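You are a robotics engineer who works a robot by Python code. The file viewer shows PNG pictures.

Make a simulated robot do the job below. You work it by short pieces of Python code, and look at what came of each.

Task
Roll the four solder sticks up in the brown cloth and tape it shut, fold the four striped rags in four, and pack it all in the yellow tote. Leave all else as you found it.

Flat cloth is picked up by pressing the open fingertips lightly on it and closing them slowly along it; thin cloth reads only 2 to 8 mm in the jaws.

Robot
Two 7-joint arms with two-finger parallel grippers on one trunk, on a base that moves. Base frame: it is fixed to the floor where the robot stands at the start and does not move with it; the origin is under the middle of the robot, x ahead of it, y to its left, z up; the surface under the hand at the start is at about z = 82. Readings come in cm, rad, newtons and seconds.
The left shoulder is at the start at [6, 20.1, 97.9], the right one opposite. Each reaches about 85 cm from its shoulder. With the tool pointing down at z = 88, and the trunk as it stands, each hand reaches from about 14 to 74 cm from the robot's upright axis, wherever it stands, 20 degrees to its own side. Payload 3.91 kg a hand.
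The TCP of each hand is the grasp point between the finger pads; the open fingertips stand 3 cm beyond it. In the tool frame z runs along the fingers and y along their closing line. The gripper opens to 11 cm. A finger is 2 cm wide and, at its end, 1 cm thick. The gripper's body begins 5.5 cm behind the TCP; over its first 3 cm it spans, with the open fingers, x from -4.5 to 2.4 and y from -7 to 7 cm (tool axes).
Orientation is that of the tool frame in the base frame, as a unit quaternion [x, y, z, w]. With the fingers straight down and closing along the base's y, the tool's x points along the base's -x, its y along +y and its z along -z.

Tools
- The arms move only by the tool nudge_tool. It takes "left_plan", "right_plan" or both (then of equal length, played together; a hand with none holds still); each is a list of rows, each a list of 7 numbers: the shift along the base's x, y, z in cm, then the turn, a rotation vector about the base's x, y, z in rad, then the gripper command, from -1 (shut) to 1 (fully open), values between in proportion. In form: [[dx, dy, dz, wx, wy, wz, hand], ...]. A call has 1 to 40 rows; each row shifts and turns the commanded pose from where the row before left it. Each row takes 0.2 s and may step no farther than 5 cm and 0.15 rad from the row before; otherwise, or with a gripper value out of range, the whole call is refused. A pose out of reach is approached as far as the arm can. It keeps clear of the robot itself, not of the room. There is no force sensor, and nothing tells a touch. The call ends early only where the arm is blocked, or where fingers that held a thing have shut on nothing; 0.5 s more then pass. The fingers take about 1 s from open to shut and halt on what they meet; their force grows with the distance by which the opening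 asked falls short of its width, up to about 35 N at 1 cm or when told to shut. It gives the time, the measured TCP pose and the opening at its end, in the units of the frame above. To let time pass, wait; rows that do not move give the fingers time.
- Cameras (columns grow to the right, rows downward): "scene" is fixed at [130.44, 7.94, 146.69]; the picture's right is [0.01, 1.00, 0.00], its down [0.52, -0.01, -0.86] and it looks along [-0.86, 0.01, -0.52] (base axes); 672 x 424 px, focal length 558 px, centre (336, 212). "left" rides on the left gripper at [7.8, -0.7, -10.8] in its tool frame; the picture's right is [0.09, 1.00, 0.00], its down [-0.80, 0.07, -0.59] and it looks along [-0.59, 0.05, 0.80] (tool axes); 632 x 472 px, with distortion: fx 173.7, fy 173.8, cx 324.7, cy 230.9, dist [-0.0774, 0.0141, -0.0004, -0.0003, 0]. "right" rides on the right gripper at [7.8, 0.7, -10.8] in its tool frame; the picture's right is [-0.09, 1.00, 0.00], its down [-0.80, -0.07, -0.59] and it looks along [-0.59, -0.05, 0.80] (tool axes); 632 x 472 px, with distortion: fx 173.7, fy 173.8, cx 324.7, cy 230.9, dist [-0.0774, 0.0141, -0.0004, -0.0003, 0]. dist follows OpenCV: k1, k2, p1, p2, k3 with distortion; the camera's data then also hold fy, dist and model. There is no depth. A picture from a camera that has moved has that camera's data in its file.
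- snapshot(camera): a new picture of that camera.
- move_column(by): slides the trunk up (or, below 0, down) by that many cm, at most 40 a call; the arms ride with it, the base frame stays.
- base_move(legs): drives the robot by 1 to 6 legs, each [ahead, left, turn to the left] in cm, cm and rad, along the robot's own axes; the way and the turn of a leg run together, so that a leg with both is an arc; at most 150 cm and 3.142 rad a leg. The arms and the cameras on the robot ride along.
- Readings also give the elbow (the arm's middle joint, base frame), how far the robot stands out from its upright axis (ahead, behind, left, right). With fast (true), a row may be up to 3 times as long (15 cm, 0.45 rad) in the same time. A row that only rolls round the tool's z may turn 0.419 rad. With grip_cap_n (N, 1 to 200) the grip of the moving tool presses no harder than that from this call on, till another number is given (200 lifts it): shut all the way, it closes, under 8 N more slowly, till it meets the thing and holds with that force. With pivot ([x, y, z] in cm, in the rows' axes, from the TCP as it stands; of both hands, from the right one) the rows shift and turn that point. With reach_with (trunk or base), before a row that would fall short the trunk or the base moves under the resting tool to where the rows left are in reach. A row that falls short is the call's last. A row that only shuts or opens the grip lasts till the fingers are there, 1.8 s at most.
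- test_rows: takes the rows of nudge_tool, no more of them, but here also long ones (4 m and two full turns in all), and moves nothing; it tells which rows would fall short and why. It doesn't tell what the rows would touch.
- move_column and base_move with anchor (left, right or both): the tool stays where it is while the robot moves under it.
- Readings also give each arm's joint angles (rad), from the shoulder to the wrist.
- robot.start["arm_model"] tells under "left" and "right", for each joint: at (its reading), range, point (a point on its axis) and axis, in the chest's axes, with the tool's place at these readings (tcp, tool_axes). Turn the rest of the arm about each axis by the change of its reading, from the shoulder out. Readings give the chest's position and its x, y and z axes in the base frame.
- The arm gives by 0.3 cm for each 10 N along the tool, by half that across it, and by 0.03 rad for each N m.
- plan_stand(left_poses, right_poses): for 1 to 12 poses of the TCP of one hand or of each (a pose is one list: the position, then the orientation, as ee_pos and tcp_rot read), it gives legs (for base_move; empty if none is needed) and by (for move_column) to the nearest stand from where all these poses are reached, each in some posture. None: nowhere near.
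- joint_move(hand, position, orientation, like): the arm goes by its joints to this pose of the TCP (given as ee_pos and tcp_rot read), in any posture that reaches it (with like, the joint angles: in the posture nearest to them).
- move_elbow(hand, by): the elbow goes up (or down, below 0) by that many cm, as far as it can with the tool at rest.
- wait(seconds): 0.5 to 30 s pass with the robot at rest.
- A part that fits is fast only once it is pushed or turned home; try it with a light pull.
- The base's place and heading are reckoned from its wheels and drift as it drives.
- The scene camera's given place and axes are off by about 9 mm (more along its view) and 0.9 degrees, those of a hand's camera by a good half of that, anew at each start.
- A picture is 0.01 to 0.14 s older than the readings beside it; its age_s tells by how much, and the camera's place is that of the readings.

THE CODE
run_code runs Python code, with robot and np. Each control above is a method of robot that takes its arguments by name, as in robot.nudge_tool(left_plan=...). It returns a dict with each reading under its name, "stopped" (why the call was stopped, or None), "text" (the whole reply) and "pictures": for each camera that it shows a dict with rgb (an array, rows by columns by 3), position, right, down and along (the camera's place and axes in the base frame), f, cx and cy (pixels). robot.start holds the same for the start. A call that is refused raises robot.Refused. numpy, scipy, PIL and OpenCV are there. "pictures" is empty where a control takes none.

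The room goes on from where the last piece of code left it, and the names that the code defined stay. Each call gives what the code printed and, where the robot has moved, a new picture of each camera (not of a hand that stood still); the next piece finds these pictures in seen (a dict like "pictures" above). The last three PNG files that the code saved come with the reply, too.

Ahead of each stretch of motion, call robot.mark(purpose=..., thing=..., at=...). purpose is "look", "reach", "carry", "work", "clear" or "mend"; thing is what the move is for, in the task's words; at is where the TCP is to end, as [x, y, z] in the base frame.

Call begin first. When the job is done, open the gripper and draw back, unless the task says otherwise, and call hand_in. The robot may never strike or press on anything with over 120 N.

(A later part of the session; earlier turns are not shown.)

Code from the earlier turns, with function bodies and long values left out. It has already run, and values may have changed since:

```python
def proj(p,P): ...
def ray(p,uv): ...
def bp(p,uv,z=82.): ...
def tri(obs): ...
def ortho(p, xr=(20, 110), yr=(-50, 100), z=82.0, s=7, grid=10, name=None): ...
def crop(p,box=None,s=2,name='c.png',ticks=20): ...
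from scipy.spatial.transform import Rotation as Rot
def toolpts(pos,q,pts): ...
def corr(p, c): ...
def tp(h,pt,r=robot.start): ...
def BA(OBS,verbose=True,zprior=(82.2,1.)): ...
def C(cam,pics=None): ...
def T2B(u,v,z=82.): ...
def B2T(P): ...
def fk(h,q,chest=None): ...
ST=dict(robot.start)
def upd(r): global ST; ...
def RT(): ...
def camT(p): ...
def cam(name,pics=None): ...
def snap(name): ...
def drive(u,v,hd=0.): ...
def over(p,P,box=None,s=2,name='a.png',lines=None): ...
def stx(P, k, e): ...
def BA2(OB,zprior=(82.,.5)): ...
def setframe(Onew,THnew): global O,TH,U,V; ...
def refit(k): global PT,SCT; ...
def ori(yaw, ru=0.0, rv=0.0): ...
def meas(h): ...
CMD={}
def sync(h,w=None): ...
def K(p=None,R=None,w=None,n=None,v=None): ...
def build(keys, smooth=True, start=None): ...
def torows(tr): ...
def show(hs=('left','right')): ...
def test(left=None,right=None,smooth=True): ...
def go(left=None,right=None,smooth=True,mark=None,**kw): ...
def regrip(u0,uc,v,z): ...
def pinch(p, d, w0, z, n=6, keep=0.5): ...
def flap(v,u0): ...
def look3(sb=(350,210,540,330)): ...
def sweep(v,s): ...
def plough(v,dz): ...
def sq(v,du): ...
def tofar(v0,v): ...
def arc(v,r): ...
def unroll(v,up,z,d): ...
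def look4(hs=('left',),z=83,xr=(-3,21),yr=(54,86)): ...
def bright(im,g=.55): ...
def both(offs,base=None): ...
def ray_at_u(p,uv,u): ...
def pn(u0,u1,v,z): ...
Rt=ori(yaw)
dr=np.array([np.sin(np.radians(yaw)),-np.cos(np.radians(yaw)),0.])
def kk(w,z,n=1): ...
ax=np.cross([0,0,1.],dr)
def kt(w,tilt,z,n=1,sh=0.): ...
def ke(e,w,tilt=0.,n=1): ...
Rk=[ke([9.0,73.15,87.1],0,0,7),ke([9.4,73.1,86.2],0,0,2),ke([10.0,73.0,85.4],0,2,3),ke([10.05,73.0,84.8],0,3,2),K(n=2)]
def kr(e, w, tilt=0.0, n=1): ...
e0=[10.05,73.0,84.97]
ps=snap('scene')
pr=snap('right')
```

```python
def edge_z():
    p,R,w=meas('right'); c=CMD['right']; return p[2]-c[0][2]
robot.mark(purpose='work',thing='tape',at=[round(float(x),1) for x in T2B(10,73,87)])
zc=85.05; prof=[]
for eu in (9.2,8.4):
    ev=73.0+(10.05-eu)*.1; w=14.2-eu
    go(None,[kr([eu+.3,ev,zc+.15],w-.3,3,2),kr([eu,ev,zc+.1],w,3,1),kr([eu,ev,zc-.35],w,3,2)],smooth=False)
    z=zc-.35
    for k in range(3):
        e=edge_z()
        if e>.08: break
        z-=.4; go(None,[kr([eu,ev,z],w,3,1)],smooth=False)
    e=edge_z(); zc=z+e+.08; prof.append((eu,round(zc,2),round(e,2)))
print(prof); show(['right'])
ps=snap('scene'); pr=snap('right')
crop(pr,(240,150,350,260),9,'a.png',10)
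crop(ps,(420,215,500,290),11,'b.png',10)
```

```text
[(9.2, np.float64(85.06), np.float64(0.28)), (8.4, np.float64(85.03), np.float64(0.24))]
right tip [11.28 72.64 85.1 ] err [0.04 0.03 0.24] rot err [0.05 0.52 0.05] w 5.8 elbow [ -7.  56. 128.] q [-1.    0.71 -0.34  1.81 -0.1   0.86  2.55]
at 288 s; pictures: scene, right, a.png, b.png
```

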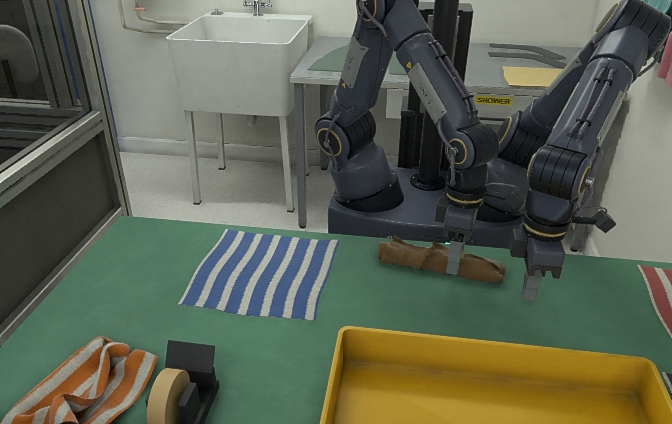

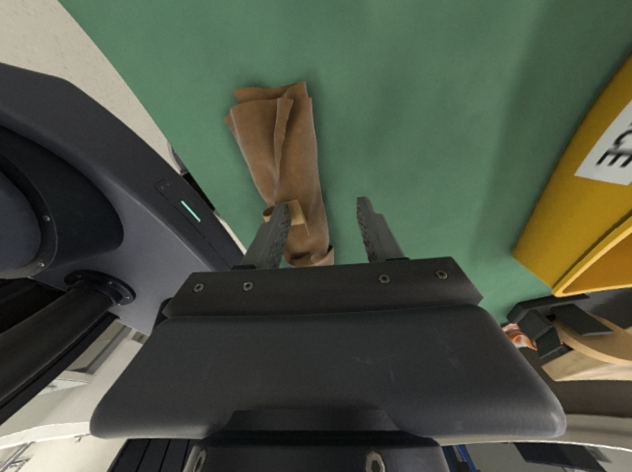

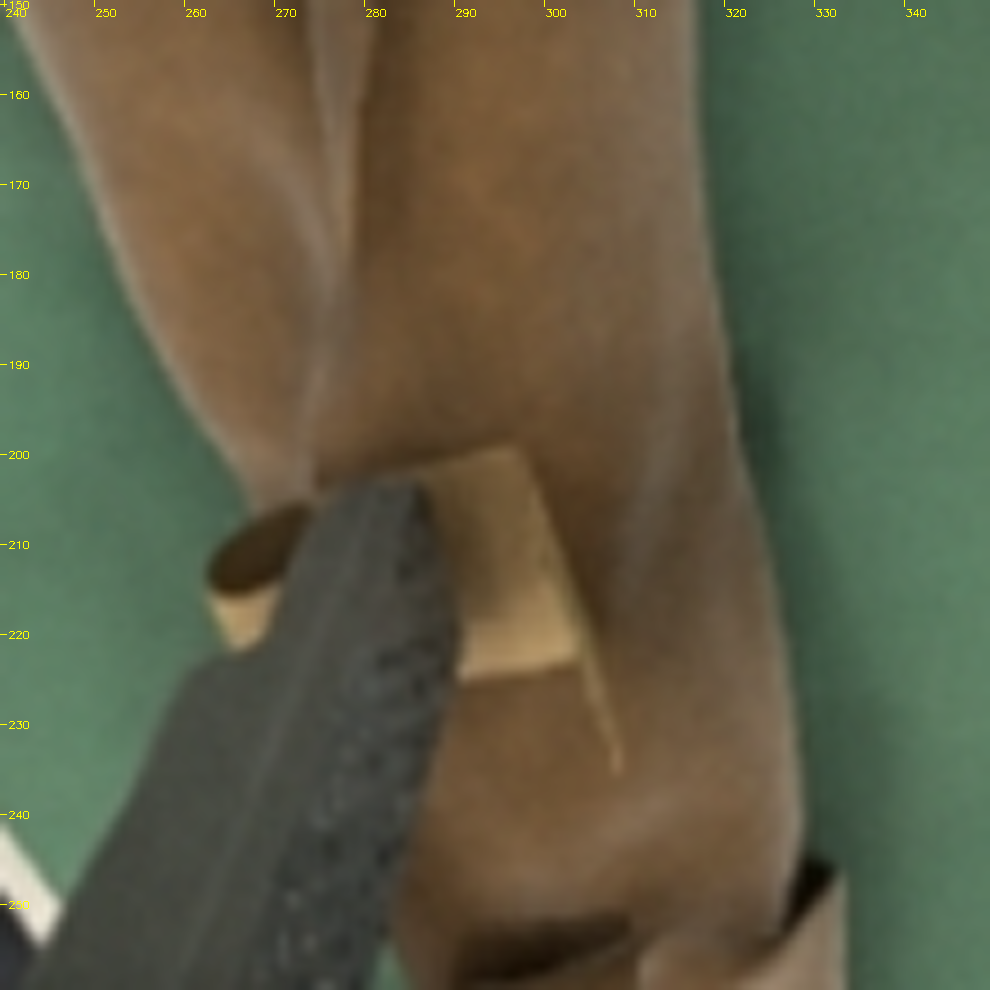

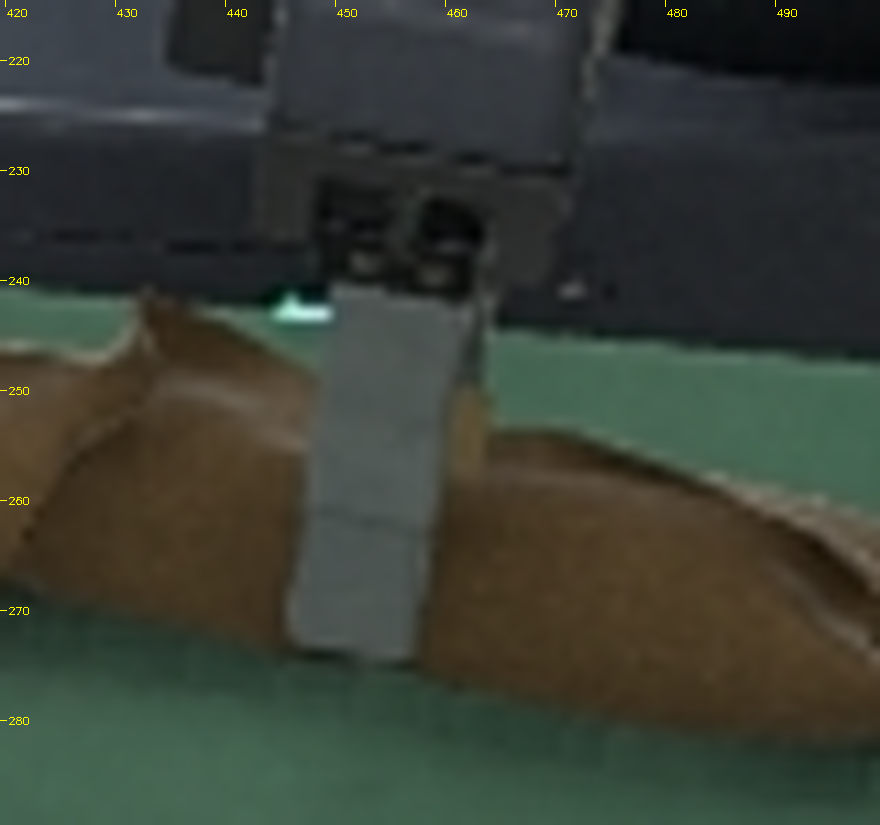

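```python
prof=[]
for eu in (7.75,7.2,6.7):
    ev=73.0+(10.05-eu)*.1; w=14.2-eu
    go(None,[kr([eu+.45,ev,zc+.3],w-.45,3,1),kr([eu,ev,zc+.25],w,3,2),kr([eu,ev,zc-.4],w,3,2)],smooth=False)
    z=zc-.4
    for k in range(5):
        e=edge_z()
        if e>.06 or z<83.2: break
        z-=.45; go(None,[kr([eu,ev,z],w,3,1)],smooth=False)
    e=edge_z(); zc=z+e+.08; prof.append((eu,round(float(zc),2),round(float(e),2),round(float((meas('right')[0]-CMD['right'][0])[0]),2)))
    if zc<83.6: break
print(prof); show(['right'])
ps=snap('scene'); pr=snap('right')
crop(pr,(240,150,350,260),9,'a.png',10)
crop(ps,(420,215,500,290),11,'b.png',10)
```

```text
[(7.75, 83.44, 0.08, 0.09)]
right tip [11.   72.62 83.53] err [ 0.09 -0.    0.08] rot err [0.21 0.52 0.06] w 6.41 elbow [ -7.  57. 128.] q [-1.    0.73 -0.34  1.84 -0.1   0.81  2.55]
at 294 s; pictures: scene, right, a.png, b.png
```

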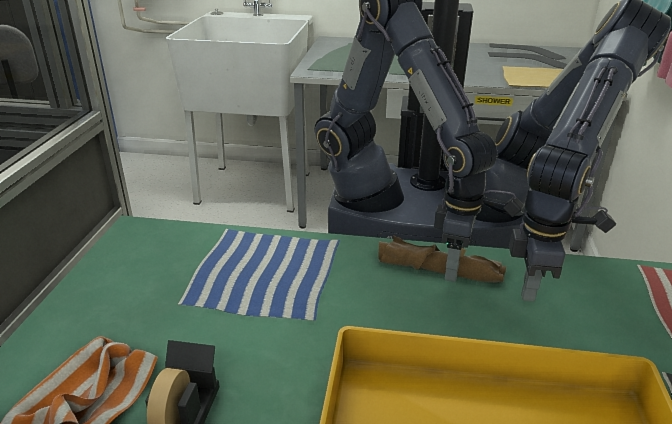

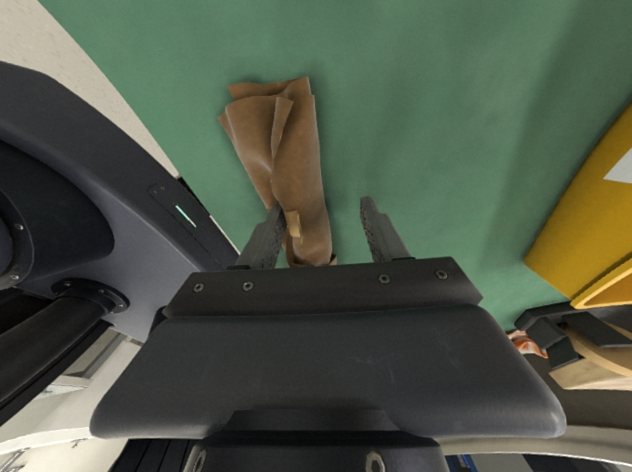

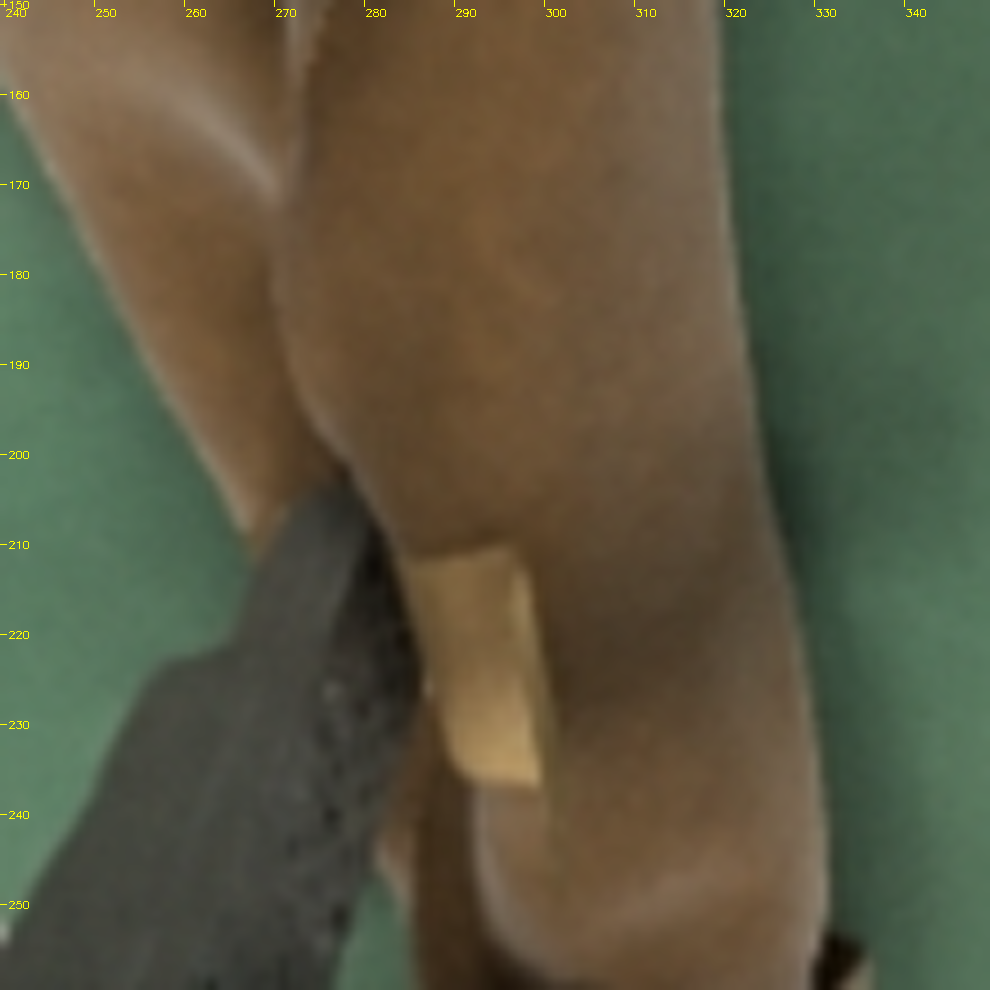

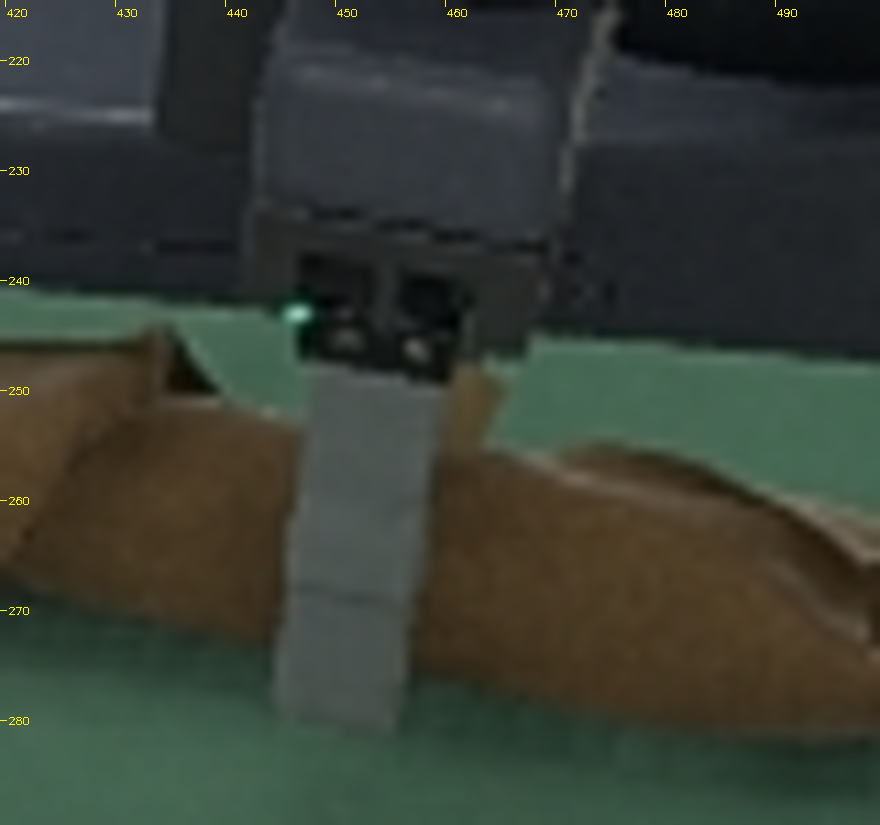

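```python
import time, inspect
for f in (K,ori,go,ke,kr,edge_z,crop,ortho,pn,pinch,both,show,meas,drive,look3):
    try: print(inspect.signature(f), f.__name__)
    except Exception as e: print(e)
show()
pr=snap('right'); pl=snap('left'); ps=snap('scene')
from PIL import Image
Image.fromarray(pr['rgb']).resize((1264,944),Image.LANCZOS).save('a.png')
Image.fromarray(pl['rgb']).resize((1264,944),Image.LANCZOS).save('b.png')
Image.fromarray(ps['rgb']).resize((1344,848),Image.LANCZOS).save('c.png')
```

```text
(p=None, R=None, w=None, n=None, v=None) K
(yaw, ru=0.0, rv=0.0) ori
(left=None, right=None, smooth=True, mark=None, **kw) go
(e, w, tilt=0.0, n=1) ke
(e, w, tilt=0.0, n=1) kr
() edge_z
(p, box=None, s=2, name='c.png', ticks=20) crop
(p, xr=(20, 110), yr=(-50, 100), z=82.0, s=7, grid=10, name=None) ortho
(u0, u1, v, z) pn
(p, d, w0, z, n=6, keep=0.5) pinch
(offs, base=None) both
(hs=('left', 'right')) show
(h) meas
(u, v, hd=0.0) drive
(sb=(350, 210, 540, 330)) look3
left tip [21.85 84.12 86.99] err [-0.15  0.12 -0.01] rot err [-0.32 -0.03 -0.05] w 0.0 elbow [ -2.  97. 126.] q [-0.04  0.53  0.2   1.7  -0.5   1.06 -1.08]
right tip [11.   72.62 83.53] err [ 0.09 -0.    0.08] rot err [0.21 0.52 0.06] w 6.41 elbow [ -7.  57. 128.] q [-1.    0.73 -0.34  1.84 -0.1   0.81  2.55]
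at 296 s; pictures: a.png, b.png, c.png
```

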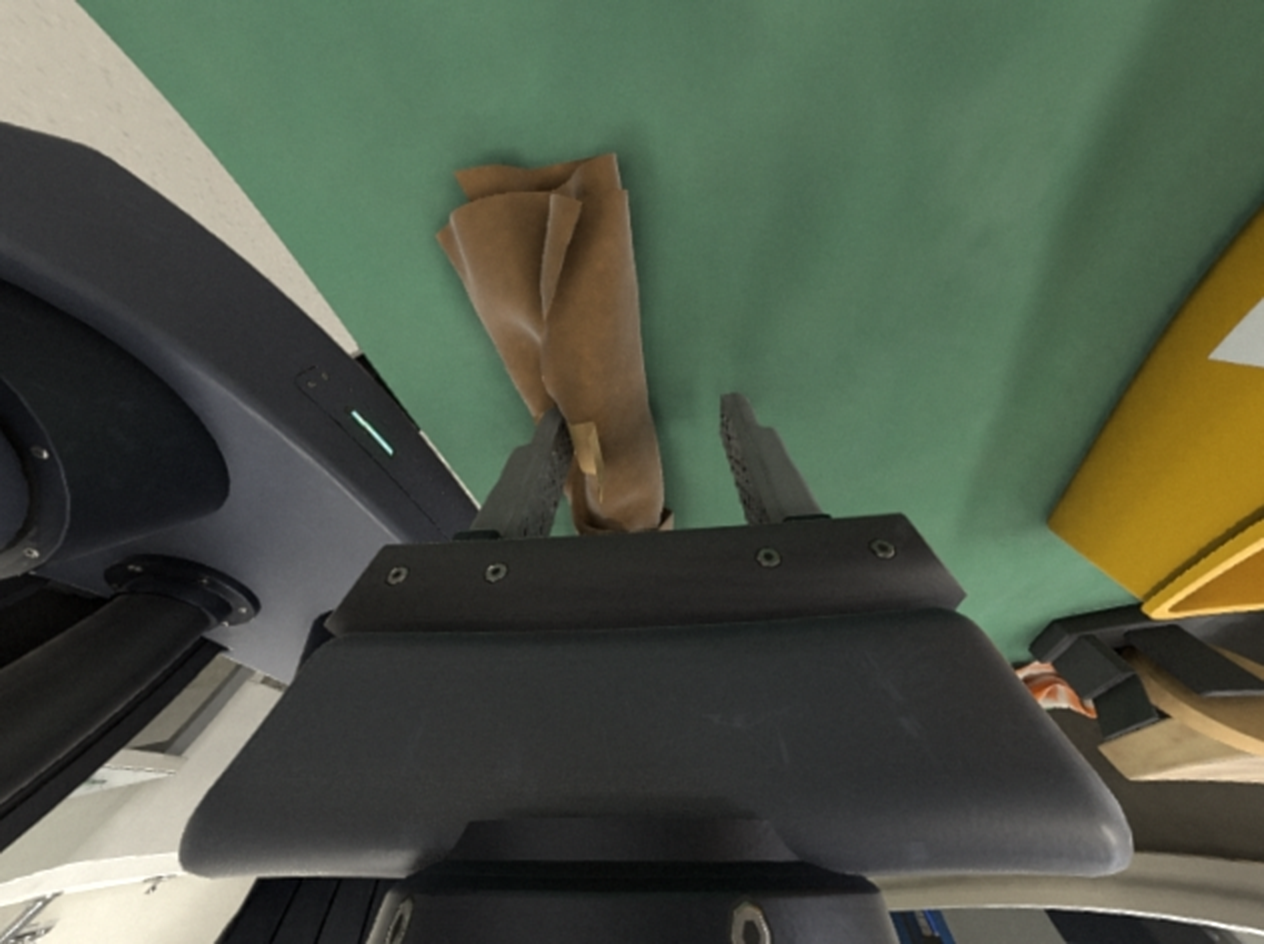

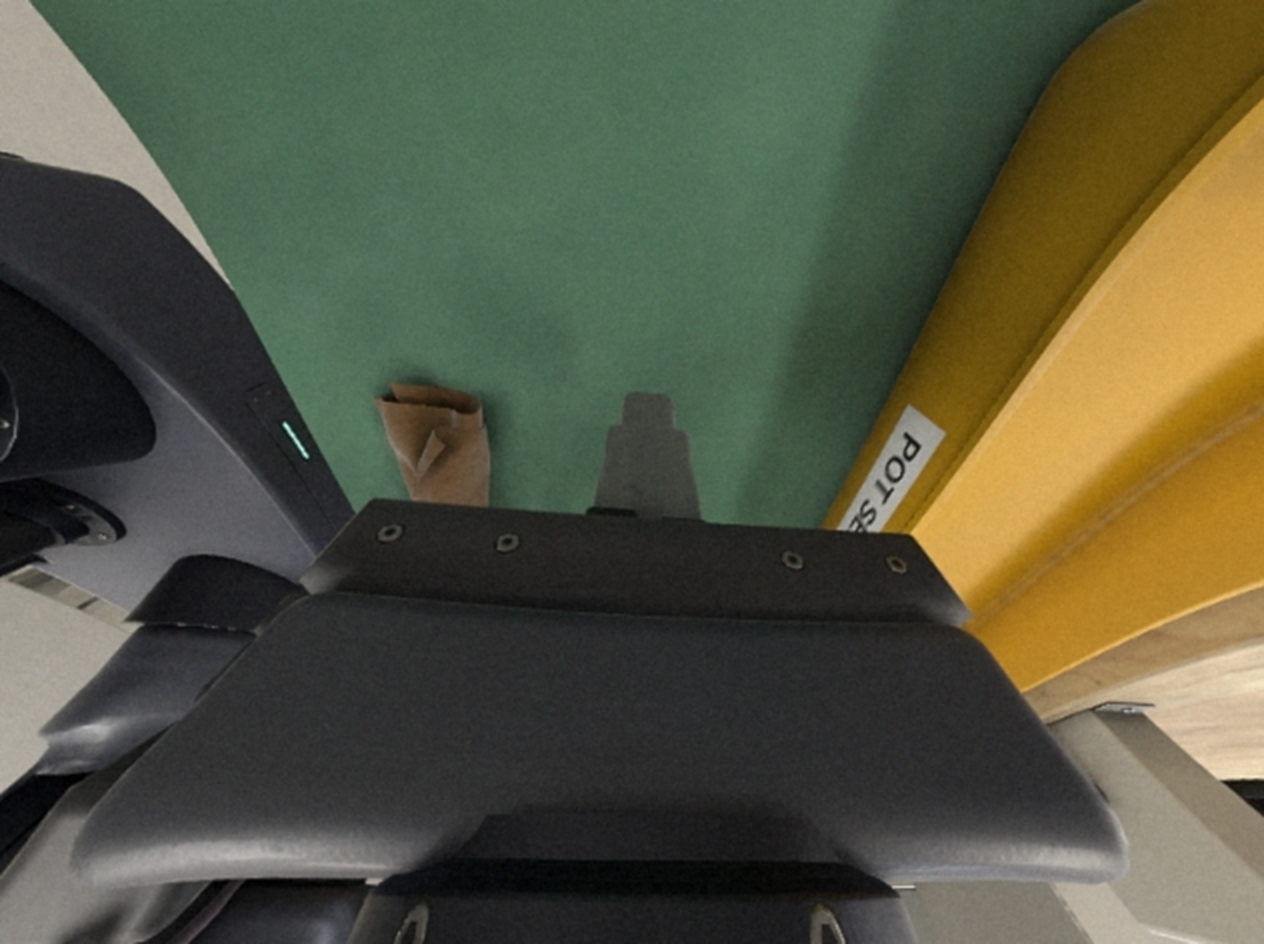

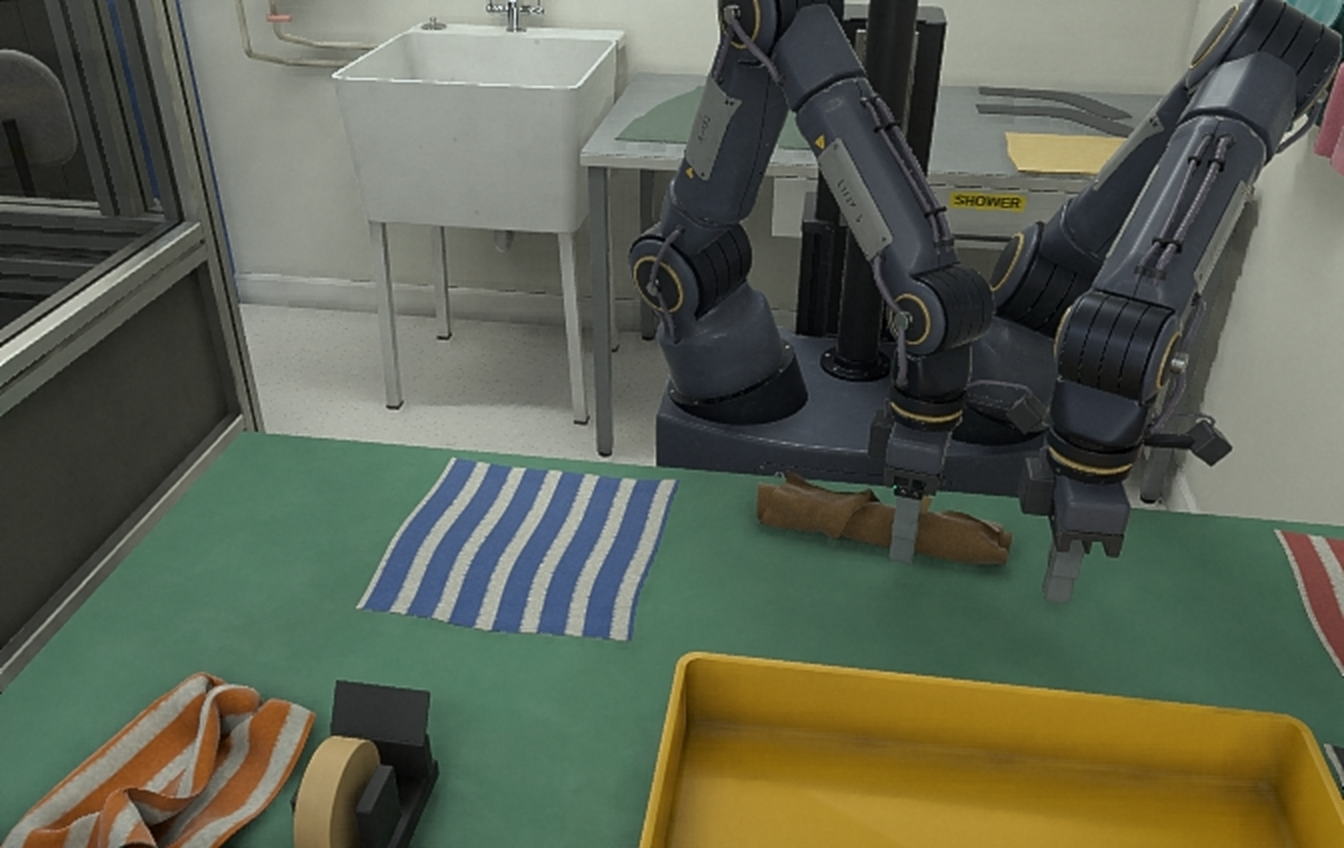

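```python
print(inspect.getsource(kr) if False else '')
crop(pr,(240,150,380,280),8,'a.png',10)
crop(pl,(170,170,270,260),10,'b.png',10)
crop(ps,(365,220,525,300),8,'c.png',10)
print(CMD['right'], ST.keys() if hasattr(ST,'keys') else ST)
```

```text
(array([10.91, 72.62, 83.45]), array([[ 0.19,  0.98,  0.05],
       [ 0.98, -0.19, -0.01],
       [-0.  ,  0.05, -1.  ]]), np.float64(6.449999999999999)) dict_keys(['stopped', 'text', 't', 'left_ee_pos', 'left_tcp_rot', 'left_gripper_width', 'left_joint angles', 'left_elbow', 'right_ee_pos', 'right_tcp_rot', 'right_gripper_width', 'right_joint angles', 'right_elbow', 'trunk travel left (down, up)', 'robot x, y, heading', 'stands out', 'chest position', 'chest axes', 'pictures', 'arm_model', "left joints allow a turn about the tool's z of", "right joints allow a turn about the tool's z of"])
at 296 s; pictures: a.png, b.png, c.png
```

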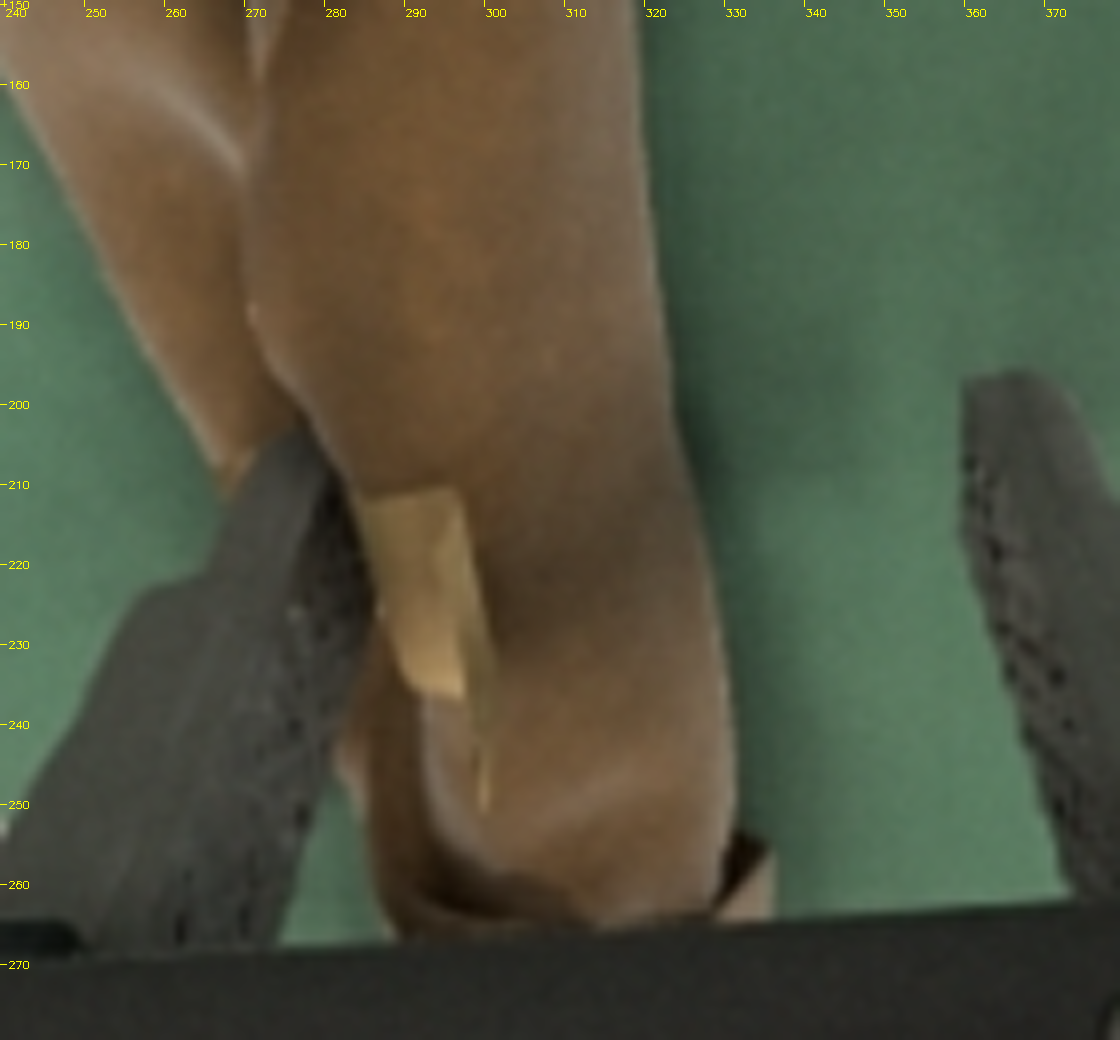

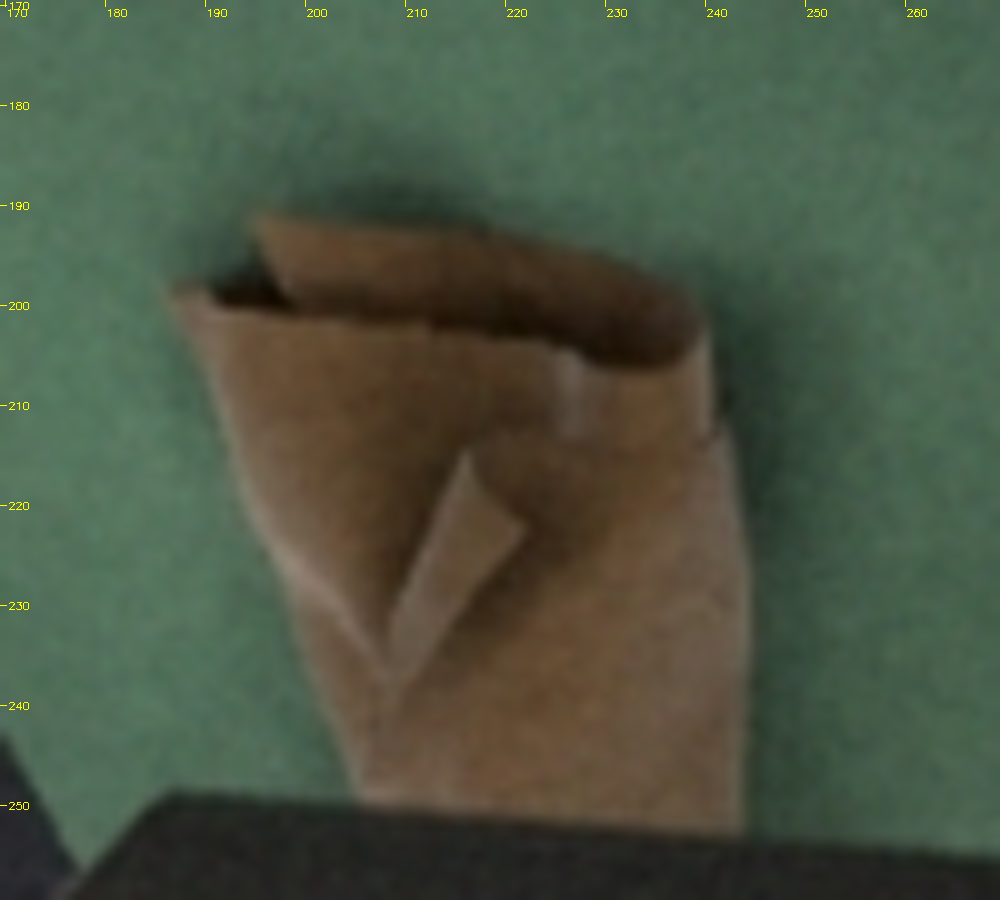

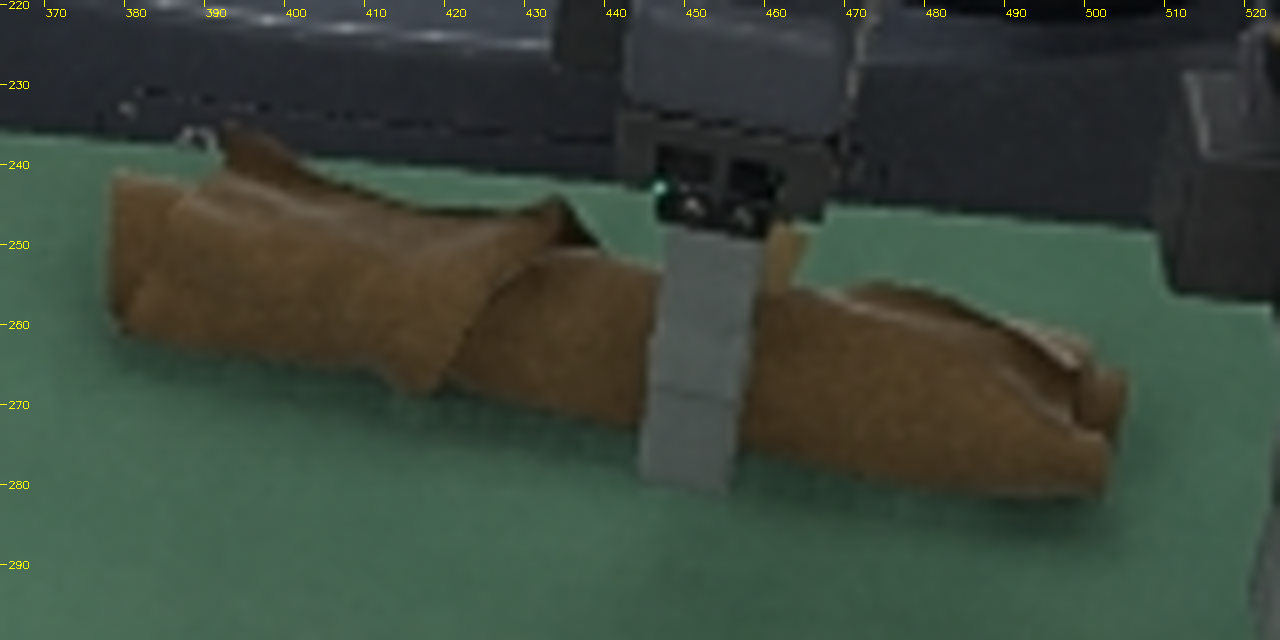

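```python
p,R,w=CMD['right']
yv=R[:,1]; print(yv, dr)
sg=np.sign(yv@np.array([dr[0],dr[1],0]))
e0=p+sg*yv*w/2; print(e0)
k=kr(e0,6.45,3,1); print(k)
ks=[kr(e0+np.array([0,0,0.28]),6.45,20,4)]
print(test(None,ks))
go(None,ks,mark=('work','tape','right'))
show(('right',)); print(edge_z())
pr=snap('right'); ps=snap('scene')
crop(pr,(240,150,380,280),8,'a.png',10)
crop(ps,(365,220,525,300),8,'c.png',10)
```

```text
[ 0.98 -0.19  0.05] [-0.98  0.19  0.  ]
[ 7.75 73.23 83.28]
{'p': array([10.91, 72.62, 83.45]), 'R': array([[ 0.19,  0.98,  0.05],
       [ 0.98, -0.19, -0.01],
       [ 0.  ,  0.05, -1.  ]]), 'w': 6.45, 'n': 1, 'v': None}
4 rows: every row is in reach
True
right tip [10.73 72.73 84.65] err [ 0.01  0.08 -0.02] rot err [0.24 0.8  0.29] w 6.41 elbow [-14.  60. 129.] q [-1.35  0.74 -0.58  1.98 -0.23  0.61  2.78]
-0.017746661280824583
at 298 s; pictures: scene, right, a.png, c.png
```

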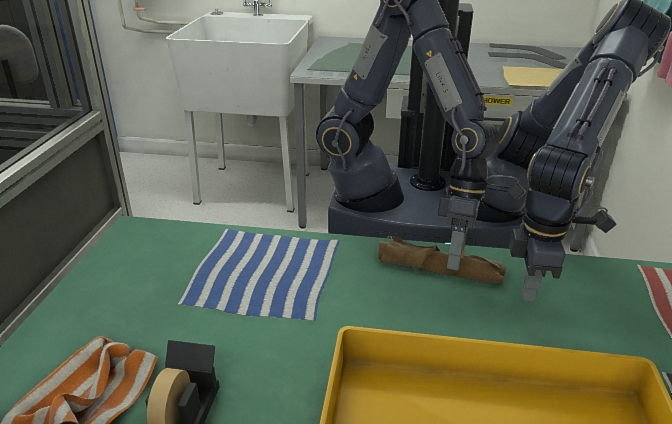

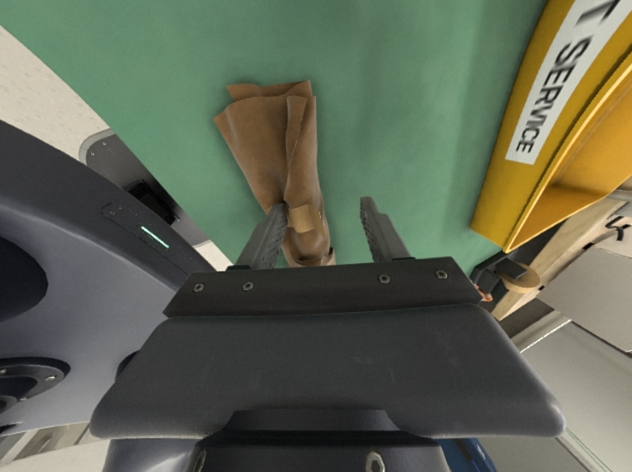

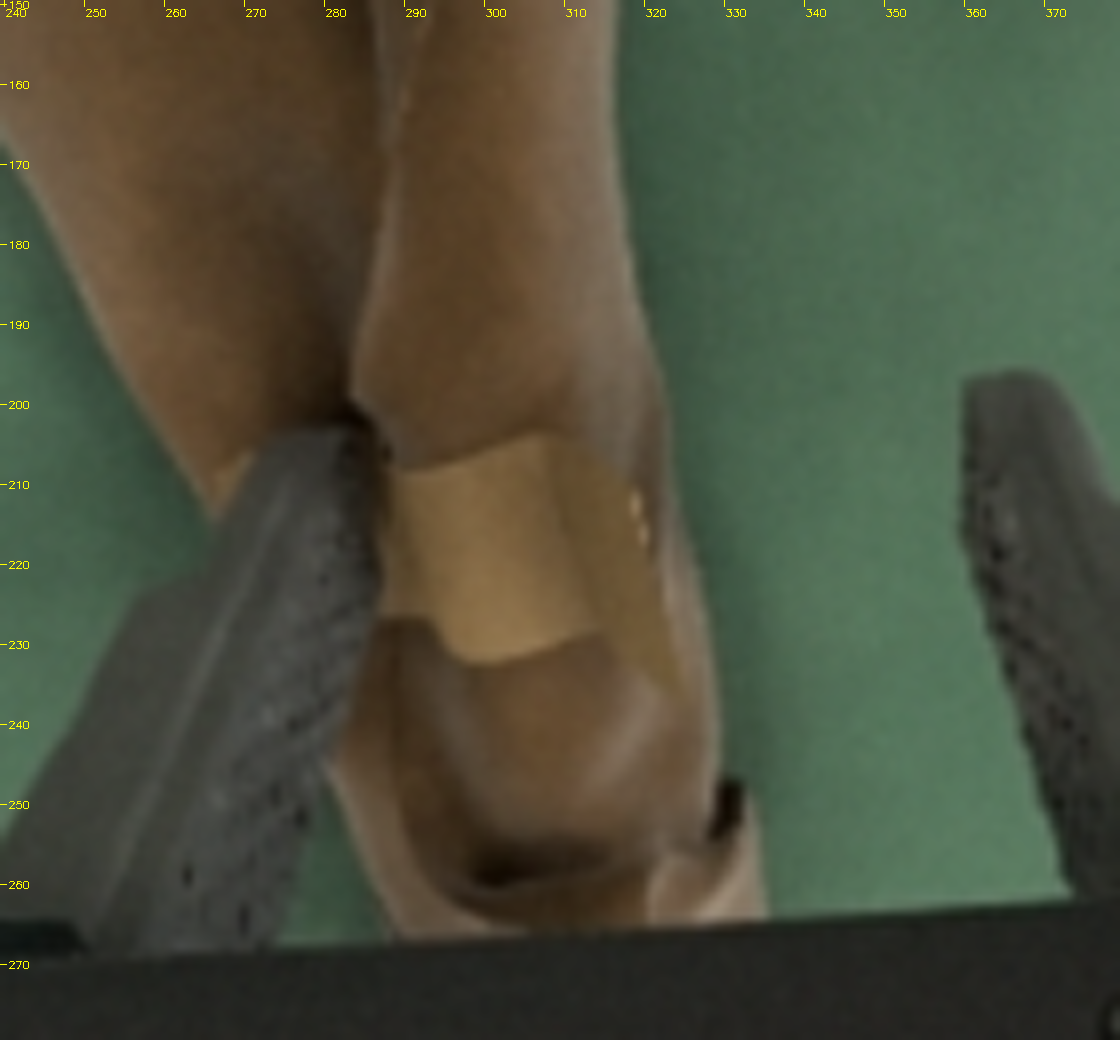

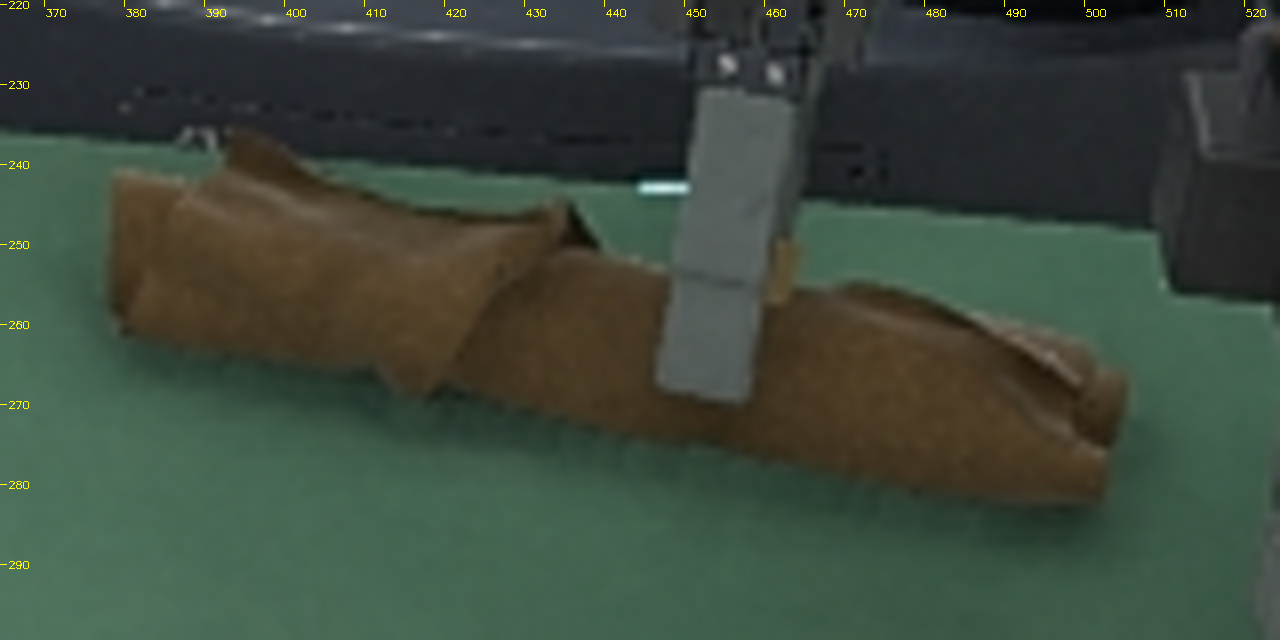

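```python
E=lambda d,z: np.array([e0[0]+dr[0]*d,e0[1]+dr[1]*d,z])
ks=[kr(E(0,83.3),6.45,4,3),kr(E(-0.1,83.02),6.45,4,2),kr(E(-0.1,83.02),6.45,4,2)]
go(None,ks,smooth=False,mark=('work','tape','right'))
show(('right',)); print(edge_z())
pr=snap('right'); ps=snap('scene')
crop(pr,(240,150,380,280),8,'a.png',10)
```

```text
right tip [11.04 72.67 83.52] err [0.03 0.07 0.28] rot err [0.23 1.02 0.15] w 6.41 elbow [ -8.  58. 128.] q [-1.04  0.74 -0.39  1.84 -0.06  0.8   2.52]
0.279030373424888
at 299 s; pictures: scene, right, a.png
```

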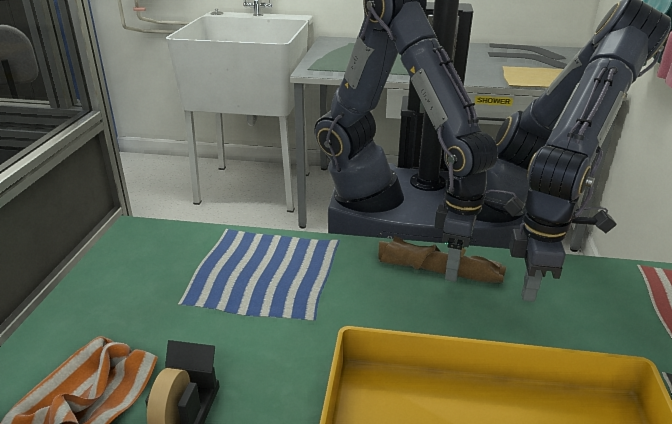

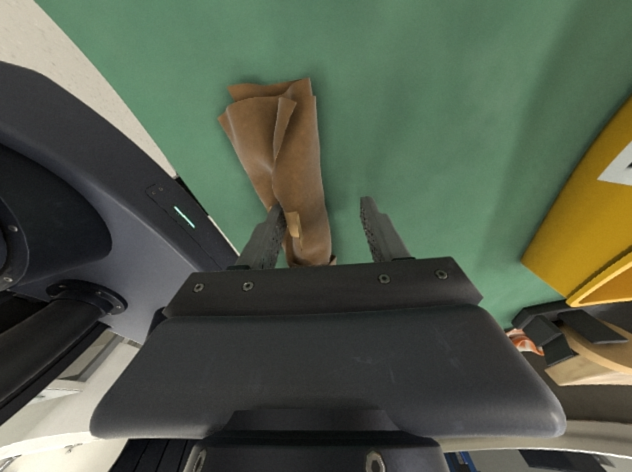

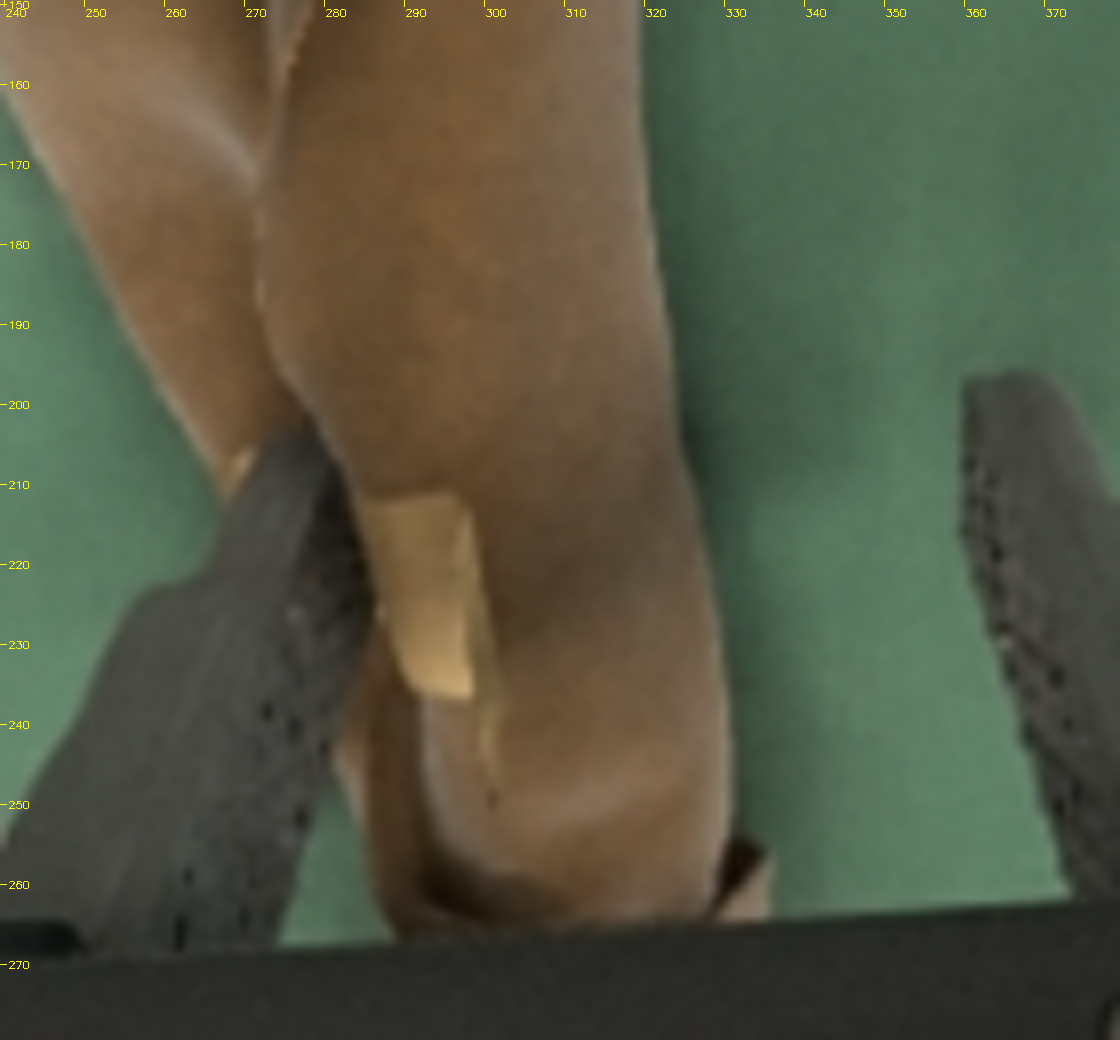

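```python
ks=[kr(E(-0.05,83.45),6.45,4,1),kr(E(0.55,83.45),6.45,5,2),kr(E(0.55,83.05),6.45,5,2),kr(E(0.55,83.05),6.45,5,2)]
go(None,ks,smooth=False,mark=('work','tape','right'))
show(('right',)); print(edge_z())
pr=snap('right')
crop(pr,(240,150,380,280),8,'a.png',10)
ks=[kr(E(0.6,85.5),6.45,8,3)]
go(None,ks,smooth=False)
show(('right',)); print(edge_z())
pr=snap('right'); ps=snap('scene')
crop(pr,(240,150,380,280),8,'b.png',10)
crop(ps,(365,220,525,300),8,'c.png',10)
```

```text
right tip [10.41 72.78 83.56] err [0.05 0.06 0.23] rot err [0.24 0.54 0.15] w 6.37 elbow [ -9.  58. 128.] q [-1.08  0.73 -0.41  1.87 -0.07  0.77  2.55]
0.2278531383798139
right tip [10.4  72.71 85.82] err [ 0.11 -0.03 -0.13] rot err [0.18 0.34 0.29] w 6.41 elbow [-11.  57. 129.] q [-1.15  0.69 -0.45  1.88 -0.11  0.8   2.6 ]
-0.13223106922133354
at 302 s; pictures: scene, right, a.png, b.png, c.png
```

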